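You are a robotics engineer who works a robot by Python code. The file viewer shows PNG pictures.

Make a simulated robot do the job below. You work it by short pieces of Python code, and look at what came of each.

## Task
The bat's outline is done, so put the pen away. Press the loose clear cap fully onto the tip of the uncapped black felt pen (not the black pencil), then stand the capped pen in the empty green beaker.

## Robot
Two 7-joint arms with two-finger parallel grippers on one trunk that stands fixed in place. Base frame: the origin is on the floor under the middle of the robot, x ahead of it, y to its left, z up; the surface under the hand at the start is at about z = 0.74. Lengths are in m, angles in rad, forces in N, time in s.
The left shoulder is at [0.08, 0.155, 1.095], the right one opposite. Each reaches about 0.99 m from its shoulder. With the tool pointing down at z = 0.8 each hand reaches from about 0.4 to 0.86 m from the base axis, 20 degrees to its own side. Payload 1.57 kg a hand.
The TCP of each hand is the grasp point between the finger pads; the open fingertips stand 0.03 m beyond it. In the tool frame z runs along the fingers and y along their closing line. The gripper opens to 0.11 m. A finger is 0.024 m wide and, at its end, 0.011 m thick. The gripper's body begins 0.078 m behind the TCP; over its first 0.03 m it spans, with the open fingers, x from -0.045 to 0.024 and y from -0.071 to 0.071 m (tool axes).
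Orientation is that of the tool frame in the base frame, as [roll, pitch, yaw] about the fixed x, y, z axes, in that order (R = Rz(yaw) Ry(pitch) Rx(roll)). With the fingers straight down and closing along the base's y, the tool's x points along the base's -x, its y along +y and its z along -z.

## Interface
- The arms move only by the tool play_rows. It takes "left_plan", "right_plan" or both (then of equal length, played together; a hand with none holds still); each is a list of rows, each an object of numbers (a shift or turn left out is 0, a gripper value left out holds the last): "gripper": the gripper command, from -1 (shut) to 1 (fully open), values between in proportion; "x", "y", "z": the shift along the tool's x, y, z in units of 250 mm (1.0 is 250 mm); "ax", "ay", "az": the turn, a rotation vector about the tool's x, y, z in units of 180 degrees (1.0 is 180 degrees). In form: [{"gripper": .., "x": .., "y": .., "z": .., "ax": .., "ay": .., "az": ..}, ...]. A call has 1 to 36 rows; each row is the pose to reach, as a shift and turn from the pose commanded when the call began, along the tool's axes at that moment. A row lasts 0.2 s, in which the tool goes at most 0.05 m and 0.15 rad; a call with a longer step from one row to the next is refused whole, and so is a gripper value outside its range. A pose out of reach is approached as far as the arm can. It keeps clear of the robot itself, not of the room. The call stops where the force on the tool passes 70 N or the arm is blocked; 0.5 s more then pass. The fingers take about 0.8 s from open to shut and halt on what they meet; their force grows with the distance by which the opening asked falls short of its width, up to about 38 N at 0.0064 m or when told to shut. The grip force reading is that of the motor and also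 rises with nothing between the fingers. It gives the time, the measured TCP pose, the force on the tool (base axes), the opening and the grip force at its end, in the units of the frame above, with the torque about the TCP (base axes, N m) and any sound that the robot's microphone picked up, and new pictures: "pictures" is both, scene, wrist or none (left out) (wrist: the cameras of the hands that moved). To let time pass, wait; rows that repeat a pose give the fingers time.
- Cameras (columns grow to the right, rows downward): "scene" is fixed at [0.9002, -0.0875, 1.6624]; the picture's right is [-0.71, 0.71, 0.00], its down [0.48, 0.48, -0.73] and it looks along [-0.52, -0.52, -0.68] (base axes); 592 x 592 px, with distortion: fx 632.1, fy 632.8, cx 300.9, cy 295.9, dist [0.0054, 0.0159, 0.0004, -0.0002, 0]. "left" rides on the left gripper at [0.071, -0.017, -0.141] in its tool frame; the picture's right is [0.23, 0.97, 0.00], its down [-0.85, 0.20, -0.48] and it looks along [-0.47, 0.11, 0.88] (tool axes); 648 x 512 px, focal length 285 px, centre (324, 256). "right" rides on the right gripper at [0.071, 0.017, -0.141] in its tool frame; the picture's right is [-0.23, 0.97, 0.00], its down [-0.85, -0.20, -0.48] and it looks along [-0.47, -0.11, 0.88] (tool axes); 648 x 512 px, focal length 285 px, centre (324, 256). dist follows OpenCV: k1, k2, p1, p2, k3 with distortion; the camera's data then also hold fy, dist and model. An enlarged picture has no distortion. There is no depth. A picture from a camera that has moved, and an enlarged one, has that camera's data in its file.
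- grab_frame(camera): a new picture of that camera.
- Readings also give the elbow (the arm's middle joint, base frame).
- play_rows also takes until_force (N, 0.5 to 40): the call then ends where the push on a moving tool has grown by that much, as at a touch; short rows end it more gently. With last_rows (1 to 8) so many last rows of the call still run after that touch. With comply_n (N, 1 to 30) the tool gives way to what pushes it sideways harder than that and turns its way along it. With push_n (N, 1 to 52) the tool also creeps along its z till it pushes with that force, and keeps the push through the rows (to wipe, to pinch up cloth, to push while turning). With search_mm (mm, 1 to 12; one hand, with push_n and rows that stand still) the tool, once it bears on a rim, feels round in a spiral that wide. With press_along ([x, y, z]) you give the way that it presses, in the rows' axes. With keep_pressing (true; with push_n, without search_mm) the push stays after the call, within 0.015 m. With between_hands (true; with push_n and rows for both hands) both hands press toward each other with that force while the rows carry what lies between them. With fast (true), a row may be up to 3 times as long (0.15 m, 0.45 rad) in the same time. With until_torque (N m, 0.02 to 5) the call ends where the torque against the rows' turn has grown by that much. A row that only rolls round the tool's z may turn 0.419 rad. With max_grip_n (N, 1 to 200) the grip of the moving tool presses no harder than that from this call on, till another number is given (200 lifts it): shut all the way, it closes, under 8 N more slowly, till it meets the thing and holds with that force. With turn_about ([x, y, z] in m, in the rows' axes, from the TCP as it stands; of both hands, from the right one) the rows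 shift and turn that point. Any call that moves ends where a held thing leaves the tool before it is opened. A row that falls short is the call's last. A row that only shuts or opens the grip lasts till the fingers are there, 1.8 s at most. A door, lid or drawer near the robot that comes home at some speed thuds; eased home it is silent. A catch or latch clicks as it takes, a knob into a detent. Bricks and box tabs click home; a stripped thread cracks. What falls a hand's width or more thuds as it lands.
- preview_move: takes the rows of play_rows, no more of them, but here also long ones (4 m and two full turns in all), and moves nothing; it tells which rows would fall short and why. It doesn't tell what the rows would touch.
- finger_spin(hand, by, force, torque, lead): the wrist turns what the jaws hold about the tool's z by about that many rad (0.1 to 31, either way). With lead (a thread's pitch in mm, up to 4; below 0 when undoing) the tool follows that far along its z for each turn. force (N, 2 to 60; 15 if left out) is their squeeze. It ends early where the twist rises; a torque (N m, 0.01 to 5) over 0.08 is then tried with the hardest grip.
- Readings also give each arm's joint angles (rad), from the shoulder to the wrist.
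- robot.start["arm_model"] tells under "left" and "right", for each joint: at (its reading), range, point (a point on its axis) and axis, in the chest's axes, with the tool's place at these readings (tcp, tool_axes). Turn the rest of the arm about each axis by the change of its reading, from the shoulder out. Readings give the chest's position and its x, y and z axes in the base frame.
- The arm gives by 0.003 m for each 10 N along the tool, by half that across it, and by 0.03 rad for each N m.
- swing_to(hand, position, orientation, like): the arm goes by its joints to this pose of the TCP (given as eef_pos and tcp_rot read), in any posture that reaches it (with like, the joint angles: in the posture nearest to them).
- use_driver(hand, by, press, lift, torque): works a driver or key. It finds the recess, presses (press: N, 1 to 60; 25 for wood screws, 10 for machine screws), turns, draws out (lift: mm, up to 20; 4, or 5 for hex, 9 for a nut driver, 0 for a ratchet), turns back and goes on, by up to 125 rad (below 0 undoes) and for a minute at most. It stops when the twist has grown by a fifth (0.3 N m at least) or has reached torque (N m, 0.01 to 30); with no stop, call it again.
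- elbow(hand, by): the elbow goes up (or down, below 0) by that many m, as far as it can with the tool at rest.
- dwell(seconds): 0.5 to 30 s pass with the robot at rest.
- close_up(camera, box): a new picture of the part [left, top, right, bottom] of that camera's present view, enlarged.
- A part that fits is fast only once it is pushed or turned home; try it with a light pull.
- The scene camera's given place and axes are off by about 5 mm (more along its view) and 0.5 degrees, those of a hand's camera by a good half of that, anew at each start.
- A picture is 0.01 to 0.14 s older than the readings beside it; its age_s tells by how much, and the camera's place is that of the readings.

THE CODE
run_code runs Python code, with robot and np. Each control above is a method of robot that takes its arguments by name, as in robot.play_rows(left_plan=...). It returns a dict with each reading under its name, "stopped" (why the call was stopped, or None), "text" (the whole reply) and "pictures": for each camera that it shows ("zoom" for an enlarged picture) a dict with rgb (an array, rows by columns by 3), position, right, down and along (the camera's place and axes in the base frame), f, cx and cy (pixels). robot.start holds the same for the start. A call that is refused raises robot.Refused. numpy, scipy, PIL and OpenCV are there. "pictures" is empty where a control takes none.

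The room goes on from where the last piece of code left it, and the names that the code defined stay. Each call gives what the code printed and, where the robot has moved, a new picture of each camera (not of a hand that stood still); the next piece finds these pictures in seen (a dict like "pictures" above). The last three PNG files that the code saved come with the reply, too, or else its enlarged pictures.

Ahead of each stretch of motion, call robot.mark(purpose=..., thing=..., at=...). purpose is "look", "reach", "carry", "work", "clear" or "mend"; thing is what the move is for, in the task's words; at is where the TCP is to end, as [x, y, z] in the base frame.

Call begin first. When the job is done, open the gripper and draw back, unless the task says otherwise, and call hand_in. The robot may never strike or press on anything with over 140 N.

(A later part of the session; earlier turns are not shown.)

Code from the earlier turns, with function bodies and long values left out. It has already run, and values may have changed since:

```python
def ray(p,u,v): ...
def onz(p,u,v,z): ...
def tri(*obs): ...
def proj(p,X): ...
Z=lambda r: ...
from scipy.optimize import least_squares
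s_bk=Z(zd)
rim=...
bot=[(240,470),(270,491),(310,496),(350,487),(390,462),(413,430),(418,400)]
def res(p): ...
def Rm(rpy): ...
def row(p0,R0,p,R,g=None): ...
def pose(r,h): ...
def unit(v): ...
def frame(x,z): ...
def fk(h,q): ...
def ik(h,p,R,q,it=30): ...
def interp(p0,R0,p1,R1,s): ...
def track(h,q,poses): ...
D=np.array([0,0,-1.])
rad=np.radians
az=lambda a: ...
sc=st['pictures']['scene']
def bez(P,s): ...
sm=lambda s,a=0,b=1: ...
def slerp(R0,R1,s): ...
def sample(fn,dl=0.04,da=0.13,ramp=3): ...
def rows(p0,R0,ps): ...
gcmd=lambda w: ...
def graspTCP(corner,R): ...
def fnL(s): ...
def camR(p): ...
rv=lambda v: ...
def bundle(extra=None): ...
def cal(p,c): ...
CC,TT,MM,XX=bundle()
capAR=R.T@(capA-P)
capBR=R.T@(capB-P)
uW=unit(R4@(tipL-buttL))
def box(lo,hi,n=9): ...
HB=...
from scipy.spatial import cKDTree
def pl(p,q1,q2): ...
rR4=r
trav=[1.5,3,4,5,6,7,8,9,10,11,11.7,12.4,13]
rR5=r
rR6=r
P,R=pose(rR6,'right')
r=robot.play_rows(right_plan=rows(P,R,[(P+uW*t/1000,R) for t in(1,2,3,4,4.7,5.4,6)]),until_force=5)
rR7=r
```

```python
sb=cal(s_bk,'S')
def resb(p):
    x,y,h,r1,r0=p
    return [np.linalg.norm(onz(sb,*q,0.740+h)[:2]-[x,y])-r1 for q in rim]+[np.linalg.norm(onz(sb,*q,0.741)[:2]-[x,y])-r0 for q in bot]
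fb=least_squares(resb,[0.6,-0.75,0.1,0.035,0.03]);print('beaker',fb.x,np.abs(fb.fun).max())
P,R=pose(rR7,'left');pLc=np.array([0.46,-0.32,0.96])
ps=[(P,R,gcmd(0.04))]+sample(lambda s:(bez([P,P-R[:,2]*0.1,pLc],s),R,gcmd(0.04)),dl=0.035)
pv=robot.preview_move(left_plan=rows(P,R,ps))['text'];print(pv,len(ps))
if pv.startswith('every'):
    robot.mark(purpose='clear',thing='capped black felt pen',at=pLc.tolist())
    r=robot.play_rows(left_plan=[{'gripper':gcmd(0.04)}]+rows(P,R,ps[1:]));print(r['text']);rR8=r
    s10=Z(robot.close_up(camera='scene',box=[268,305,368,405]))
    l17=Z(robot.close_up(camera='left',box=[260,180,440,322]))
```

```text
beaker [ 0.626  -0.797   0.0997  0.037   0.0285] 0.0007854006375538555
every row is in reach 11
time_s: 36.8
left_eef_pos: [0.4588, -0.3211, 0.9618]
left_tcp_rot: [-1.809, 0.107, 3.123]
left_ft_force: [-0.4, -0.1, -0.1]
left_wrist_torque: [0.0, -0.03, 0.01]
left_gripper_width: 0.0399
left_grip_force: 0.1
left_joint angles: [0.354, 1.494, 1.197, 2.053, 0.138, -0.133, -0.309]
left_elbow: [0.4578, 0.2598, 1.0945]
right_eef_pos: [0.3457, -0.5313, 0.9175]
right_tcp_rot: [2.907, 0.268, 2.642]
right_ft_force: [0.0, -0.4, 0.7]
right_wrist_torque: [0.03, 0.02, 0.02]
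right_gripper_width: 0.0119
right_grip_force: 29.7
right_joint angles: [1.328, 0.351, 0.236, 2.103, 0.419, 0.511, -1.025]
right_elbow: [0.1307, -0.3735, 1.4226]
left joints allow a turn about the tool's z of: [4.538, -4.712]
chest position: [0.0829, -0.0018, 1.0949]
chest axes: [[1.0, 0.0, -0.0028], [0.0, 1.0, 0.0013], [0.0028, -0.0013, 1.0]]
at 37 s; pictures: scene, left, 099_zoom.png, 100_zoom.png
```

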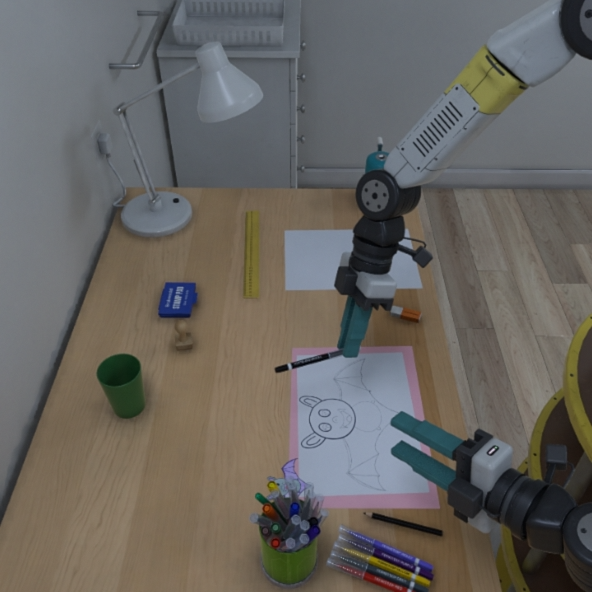

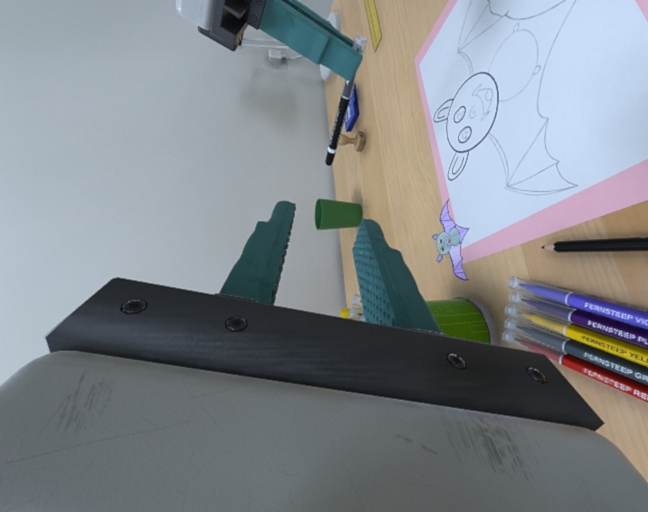

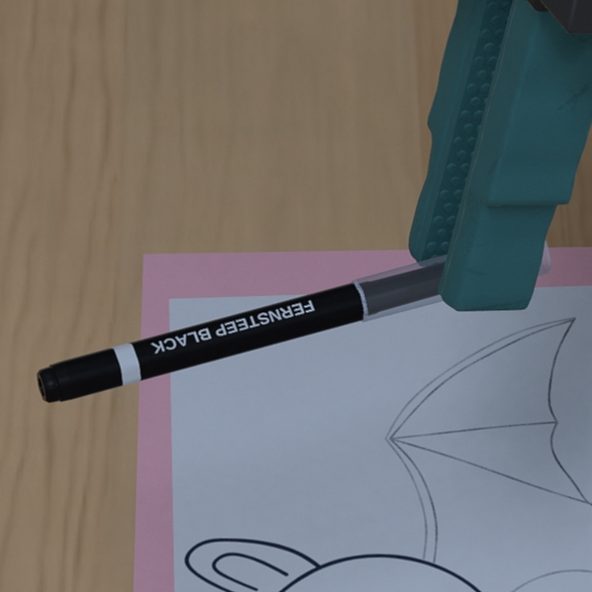

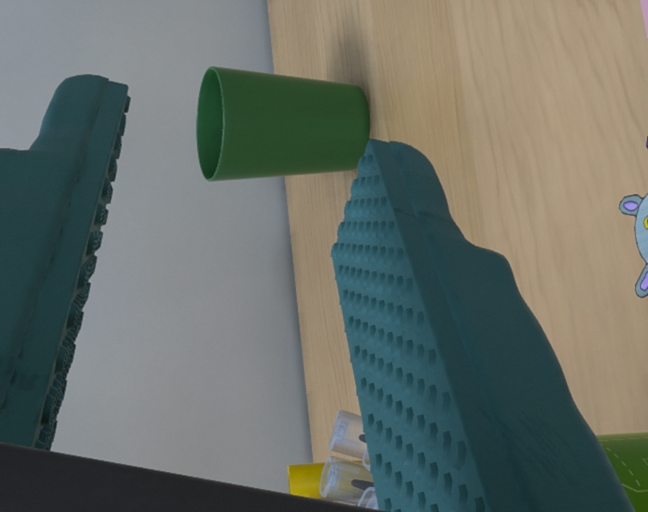

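```python
def hcam(r,h):
    P,R=pose(r,h);return P+R@MM[h][0],R@MM[h][1]
cl=hcam(rR8,'left');BKtop=np.array([0.626,-0.797,0.8397])
print(proj(cal(l17,cl),BKtop),tri((cal(l17,cl),210,124),(sb,*proj(sb,BKtop))))
P,R=pose(rR8,'right');axR=unit(capAR-capBR);buttR=capBR-axR*0.0905
print('butt',P+R@buttR,tri((cal(seen['left'],cl),328.5,164),(cal(s10,'S'),44,386)))
print('table far edge',onz(cal(sc,'S'),40,420,.74),onz(cal(sc,'S'),110,225,.74))
yb=-80;lean=rad(13)
upW=-D*np.cos(lean)+az(yb)*np.sin(lean)
RRb=frame(upW,az(yb)*np.cos(lean)+D*np.sin(lean))@frame(axR,np.cross(axR,[0,1,0])).T
b0=P+R@buttR;b1=BKtop+[0,0,0.02]
def fnB(s):
    Q=slerp(R,RRb,sm(s,0,.95)*.5+.5*min(1,s/.95));return bez([b0,b0+[.1,-.12,0.0],b1+[0,0,.05],b1],s)-Q@buttR,Q
psB=sample(fnB,dl=0.035);pRb=np.array([.626,-.797,.745])-RRb@buttR
print(len(psB),robot.preview_move(right_plan=rows(P,R,psB+[(pRb,RRb)]))['text'])
PL,RL_=pose(rR8,'left');kt=cKDTree(PL+HB@RL_.T)
for (q,e,em),(p,Q) in list(zip(track('right',rR8['right_joint angles'],psB+[(pRb,RRb)]),psB+[(pRb,RRb)]))[::-3][::-1]:
    pts=fk('right',q)[2];fa=np.linspace(pts[3],pts[5],10)
    print(q.round(2),p,p+Q@buttR,'wrist',pts[5],'gap',round(kt.query(np.vstack([p+HB@Q.T]))[0].min(),3),round(kt.query(fa)[0].min(),3))
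```

```text
[212.4085 124.8459] (array([ 0.6258, -0.7965,  0.841 ]), [0.0006721207716252345, 0.0006721207716253265])
butt [ 0.4659 -0.5809  0.8919] (array([ 0.4673, -0.579 ,  0.8929]), [0.000747991308819354, 0.0007479913088194486])
table far edge [ 0.7544 -0.8809  0.74  ] [ 0.3582 -1.2849  0.74  ]
23 every row is in reach
[ 1.18  0.42  0.14  1.91  0.21  0.6  -0.91] [ 0.3698 -0.5775  0.9237] [ 0.4933 -0.6143  0.8923] wrist [ 0.3069 -0.5884  1.1582] gap 0.182 0.325
[ 1.    0.55  0.02  1.57 -0.11  0.77 -0.89] [ 0.4104 -0.6577  0.9434] [ 0.5331 -0.6653  0.8939] wrist [ 0.3891 -0.6372  1.1847] gap 0.235 0.35
[ 0.88  0.67 -0.04  1.3  -0.34  0.89 -1.  ] [ 0.4502 -0.7182  0.9663] [ 0.5607 -0.7022  0.8949] wrist [ 0.4595 -0.6556  1.2009] gap 0.271 0.351
[ 0.78  0.78 -0.08  1.09 -0.55  0.93 -1.17] [ 0.4938 -0.7628  0.9884] [ 0.5824 -0.7324  0.8946] wrist [ 0.5182 -0.6535  1.204 ] gap 0.292 0.33
[ 0.7   0.86 -0.14  0.98 -0.74  0.88 -1.33] [ 0.5398 -0.7914  1.0054] [ 0.6001 -0.7579  0.8923] wrist [ 0.5615 -0.6379  1.1926] gap 0.294 0.299
[ 0.62  0.9  -0.21  0.99 -0.95  0.73 -1.43] [ 0.5846 -0.8041  1.0129] [ 0.6145 -0.7793  0.8862] wrist [ 0.5862 -0.6157  1.1664] gap 0.262 0.274
[ 0.52  0.94 -0.36  1.08 -1.21  0.53 -1.38] [ 0.6203 -0.8019  1.0047] [ 0.6243 -0.7944  0.8724] wrist [ 0.5906 -0.594   1.1269] gap 0.223 0.25
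[ 0.48  1.18 -0.52  1.06 -1.41  0.41 -1.02] [ 0.6266 -0.8002  0.8775] [ 0.626 -0.797  0.745] wrist [ 0.5895 -0.5901  0.9939] gap 0.18 0.161
at 37 s; pictures: scene
```

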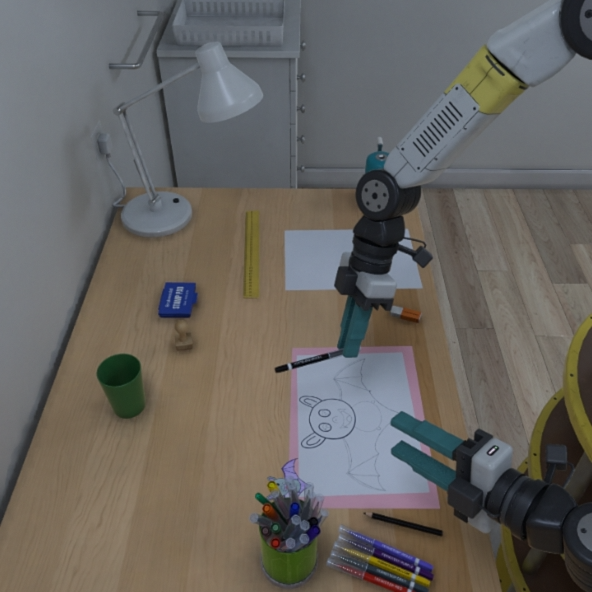

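```python
robot.mark(purpose='carry',thing='capped black felt pen into the empty green beaker',at=pRb.tolist())
r=robot.play_rows(right_plan=rows(P,R,psB));print(r['text']);rR9=r
s11=Z(robot.close_up(camera='scene',box=[30,260,190,420]))
l18=Z(robot.close_up(camera='left',box=[210,140,390,282]))
P,R=pose(r,'right');bw=P+R@buttR;print(bw,proj(cal(s11,'S'),bw),proj(cal(l18,hcam(r,'left')),bw))
```

```text
time_s: 42.5
left_eef_pos: [0.4585, -0.3203, 0.9619]
left_tcp_rot: [-1.807, 0.107, 3.121]
left_ft_force: [1.1, -0.1, 0.0]
left_wrist_torque: [0.01, 0.0, 0.01]
left_gripper_width: 0.0399
left_grip_force: 0.0
left_joint angles: [0.354, 1.494, 1.197, 2.058, 0.138, -0.136, -0.309]
left_elbow: [0.4578, 0.2598, 1.0945]
right_eef_pos: [0.6272, -0.7984, 0.9952]
right_tcp_rot: [-3.141, -1.076, -1.396]
right_ft_force: [0.1, 0.1, -1.0]
right_wrist_torque: [0.0, 0.05, 0.01]
right_gripper_width: 0.0119
right_grip_force: 29.8
right_joint angles: [0.476, 0.944, -0.438, 1.14, -1.299, 0.463, -1.292]
right_elbow: [0.3725, -0.3555, 1.2655]
right joints allow a turn about the tool's z of: [5.934, -1.745]
chest position: [0.0845, -0.0024, 1.0954]
chest axes: [[1.0, 0.0, -0.0037], [0.0, 1.0, 0.0013], [0.0037, -0.0013, 1.0]]
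[ 0.6268 -0.7958  0.8627] [318.7288 375.4576] [359.0251 271.6847]
at 43 s; pictures: scene, right, 105_zoom.png, 106_zoom.png
```

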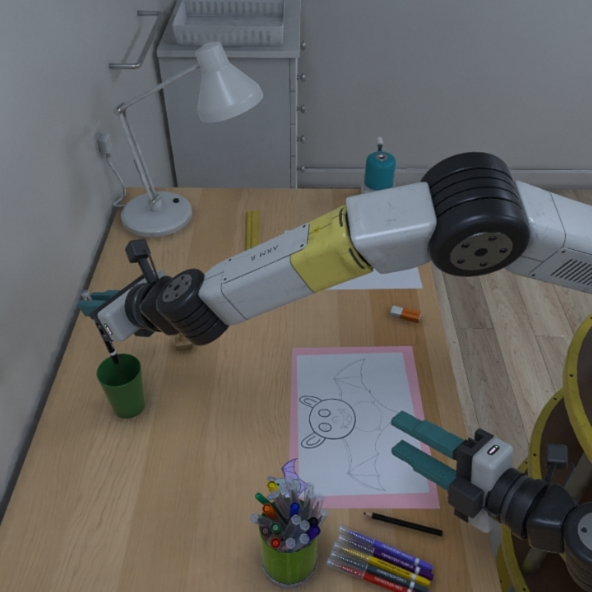

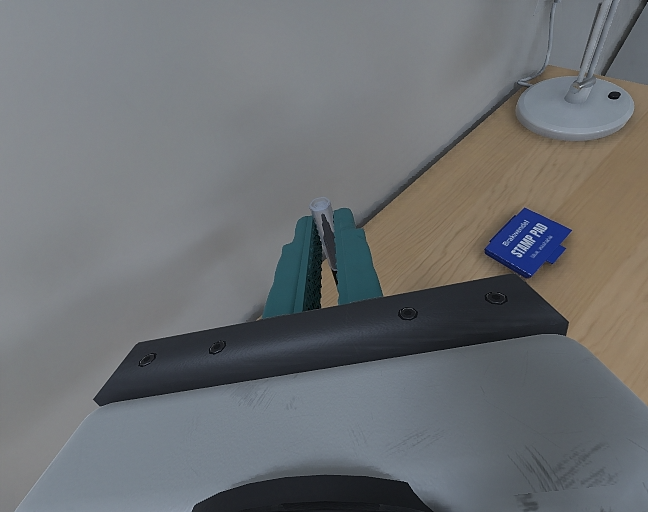

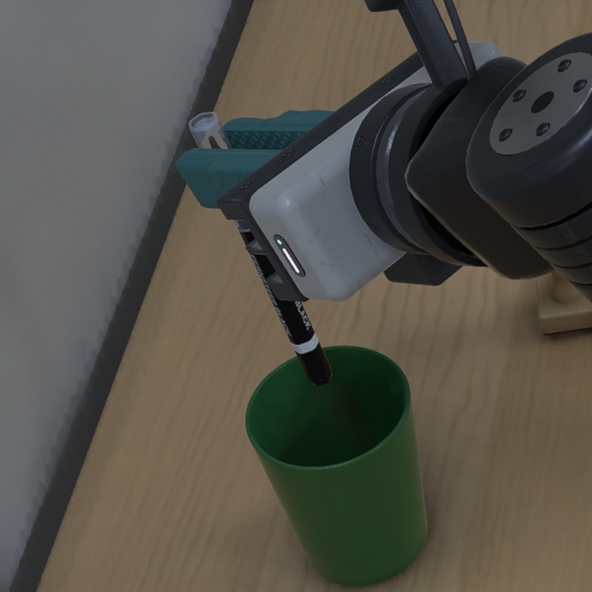

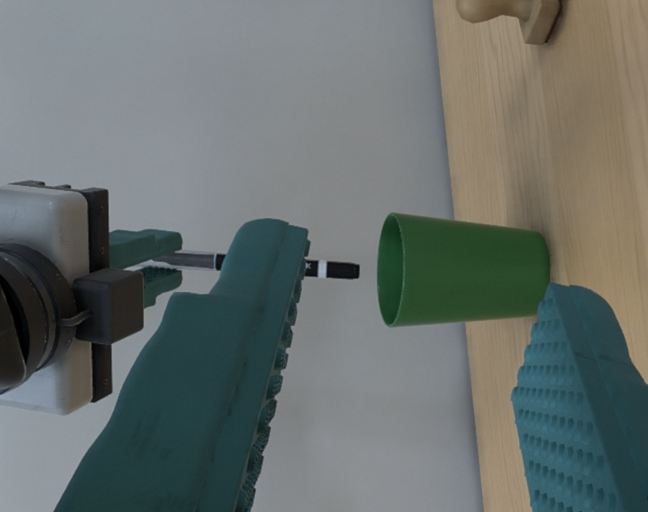

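```python
tgt=np.array([.626,-.796,.756])-R@buttR
ps=sample(lambda s:(P+(tgt-P)*s,R),dl=0.02,ramp=2)
r=robot.play_rows(right_plan=rows(P,R,ps));print(r['stopped'],r['right_ft_force'])
P,R=pose(r,'right');bz=(P+R@buttR)[2];print(bz)
if r['stopped'] is None and np.linalg.norm(r['right_ft_force'])<3:
    n=int((bz-0.741)/0.0015)+1
    r=robot.play_rows(right_plan=rows(P,R,[(P+D*0.0015*(i+1),R) for i in range(n)]),until_force=2.5)
print(r['text']);rR10=r
P,R=pose(r,'right');print('butt',P+R@buttR,'finger low corner',P+R@[-.012,0,.03])
s12=Z(robot.close_up(camera='scene',box=[60,310,180,430]))
l19=Z(robot.close_up(camera='left',box=[260,165,390,268]))
```

```text
None [-0.1, 0.0, 0.1]
0.754864316669448
time_s: 46.5
left_eef_pos: [0.4585, -0.3203, 0.9619]
left_tcp_rot: [-1.807, 0.107, 3.121]
left_ft_force: [-0.1, 0.4, -0.6]
left_wrist_torque: [0.03, -0.02, 0.0]
left_gripper_width: 0.0399
left_grip_force: 0.0
left_joint angles: [0.354, 1.494, 1.197, 2.058, 0.138, -0.136, -0.309]
left_elbow: [0.4578, 0.2598, 1.0945]
right_eef_pos: [0.6252, -0.7974, 0.8792]
right_tcp_rot: [-3.141, -1.076, -1.396]
right_ft_force: [0.3, -0.8, 2.6]
right_wrist_torque: [-0.06, -0.01, 0.01]
right_gripper_width: 0.0119
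right_grip_force: 29.9
right_joint angles: [0.464, 1.161, -0.538, 1.1, -1.459, 0.401, -0.962]
right_elbow: [0.4079, -0.3535, 1.1921]
right joints allow a turn about the tool's z of: [5.585, -1.92]
chest position: [0.0845, -0.0022, 1.0954]
chest axes: [[1.0, 0.0, -0.0037], [0.0, 1.0, 0.0012], [0.0037, -0.0012, 1.0]]
stopped in row 8 (right hand): the force on the tool changed by as much as was asked; the commanded pose now lies on the row's line, as far along as the tool got
butt [ 0.6248 -0.7948  0.7467] finger low corner [ 0.6288 -0.8178  0.8544]
at 46 s; pictures: scene, right, 110_zoom.png, 111_zoom.png
```

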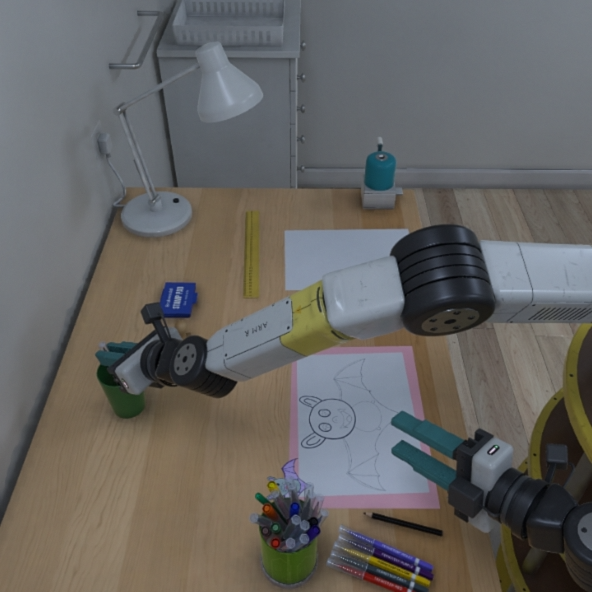

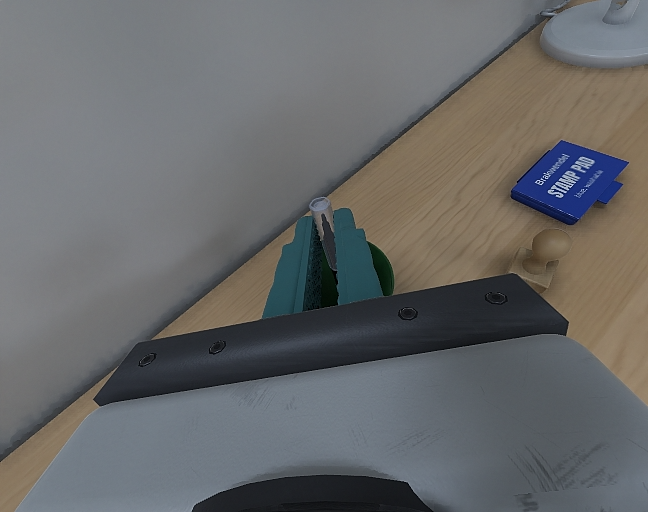

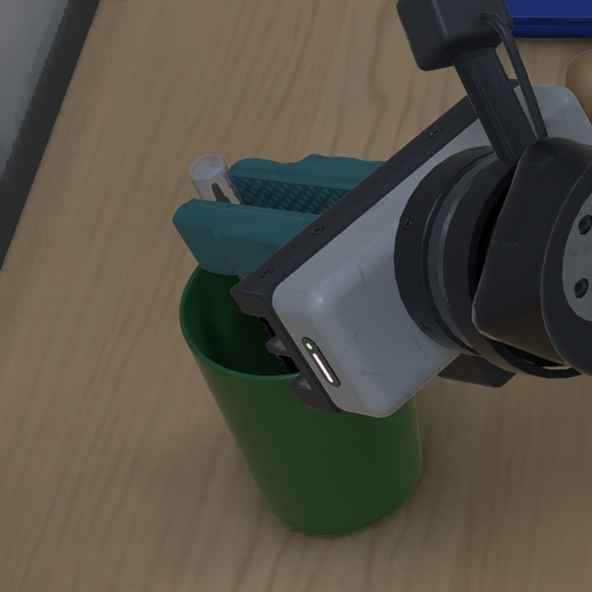

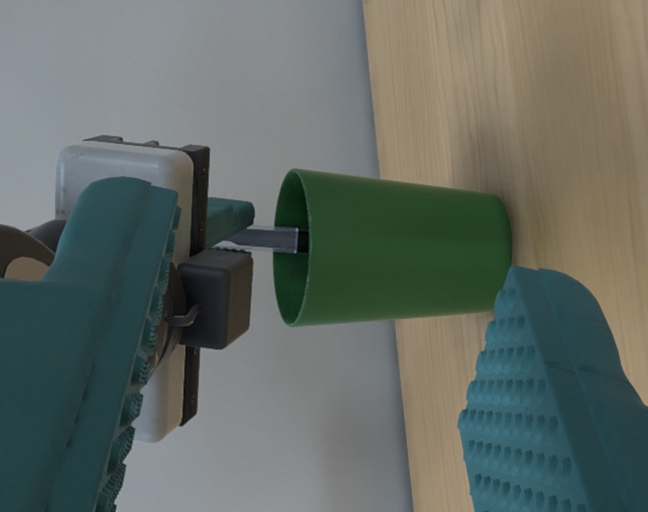

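```python
pRc=P-R[:,2]*0.10+[-0.02,0,0.06]
ps=sample(lambda s:(bez([P,P-R[:,2]*0.06,pRc],s),R,gcmd(0.045+0.065*sm(s,.2,.9))),dl=0.025,ramp=2)
pv=robot.preview_move(right_plan=rows(P,R,ps))['text'];print(pv,len(ps),pRc,'gap to left hand',kt.query(pRc+HB@R.T)[0].min())
if pv.startswith('every'):
    robot.mark(purpose='clear',thing='capped black felt pen in the green beaker',at=pRc.tolist())
    r=robot.play_rows(right_plan=[{'gripper':gcmd(0.045)}]+rows(P,R,ps));print(r['text'])
    s13=Z(robot.close_up(camera='scene',box=[60,310,180,430]))
    l20=Z(robot.close_up(camera='left',box=[260,165,390,268]))
    r6=Z(robot.close_up(camera='right',box=[270,210,410,320]))
```

```text
every row is in reach 8 [ 0.5898 -0.7107  0.9867] gap to left hand 0.13366183256604583
time_s: 49.1
left_eef_pos: [0.4585, -0.3203, 0.9618]
left_tcp_rot: [-1.807, 0.107, 3.121]
left_ft_force: [0.1, -0.2, 0.1]
left_wrist_torque: [0.0, 0.01, 0.01]
left_gripper_width: 0.0399
left_grip_force: 0.1
left_joint angles: [0.354, 1.494, 1.197, 2.058, 0.138, -0.136, -0.309]
left_elbow: [0.4578, 0.2598, 1.0945]
right_eef_pos: [0.5892, -0.7133, 0.9879]
right_tcp_rot: [-3.141, -1.074, -1.394]
right_ft_force: [-0.1, 0.1, 0.3]
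right_wrist_torque: [-0.01, 0.02, 0.02]
right_gripper_width: 0.1091
right_grip_force: 0.0
right_joint angles: [0.208, 0.84, -0.663, 1.553, -1.611, 0.412, -0.801]
right_elbow: [0.3782, -0.2805, 1.3189]
right joints allow a turn about the tool's z of: [3.84, -2.094]
chest position: [0.0844, -0.002, 1.0954]
chest axes: [[1.0, 0.0, -0.0037], [0.0, 1.0, 0.001], [0.0037, -0.001, 1.0]]
at 49 s; pictures: scene, right, 115_zoom.png, 116_zoom.png, 117_zoom.png
```

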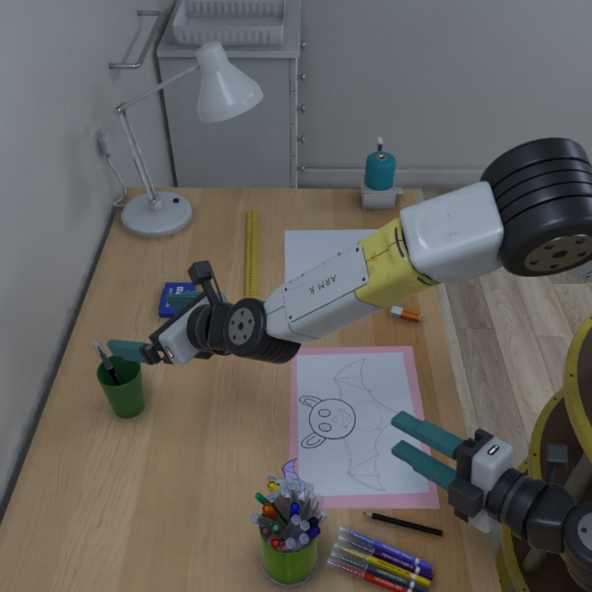

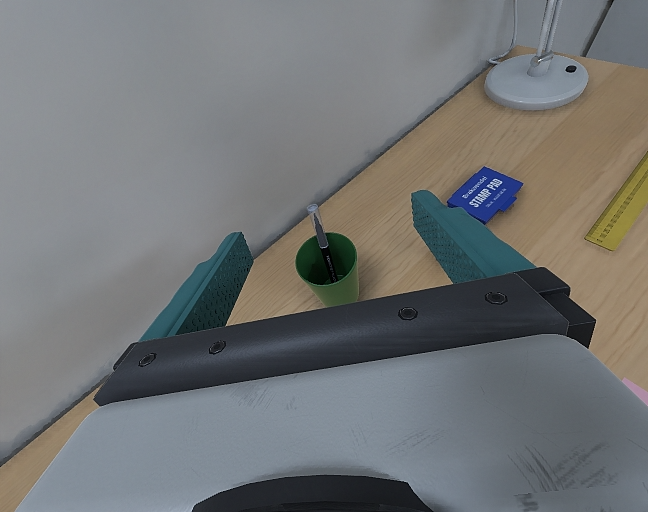

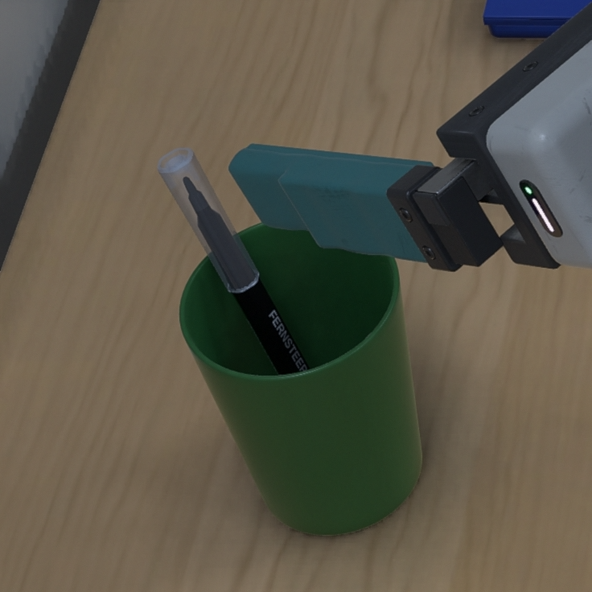

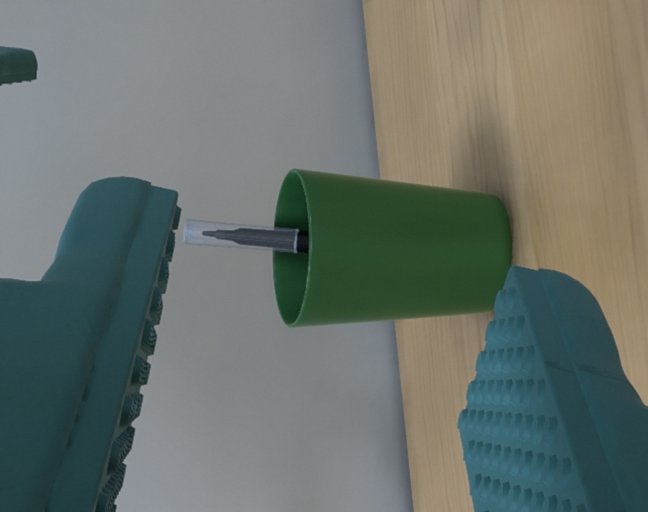

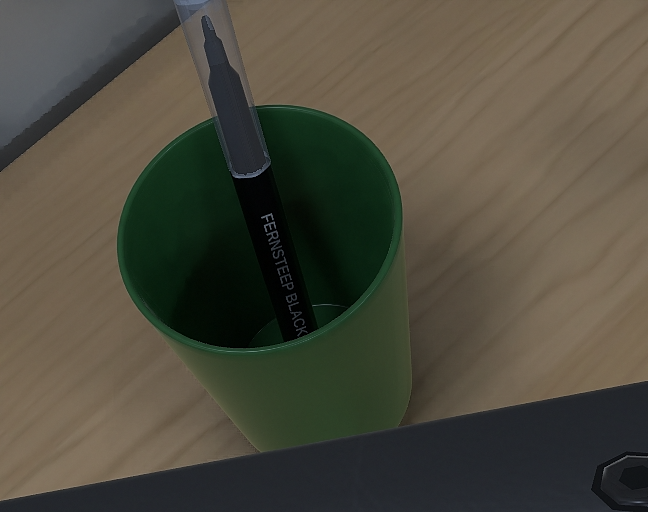

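Request:
hand_in()

```text
Handed in.
```

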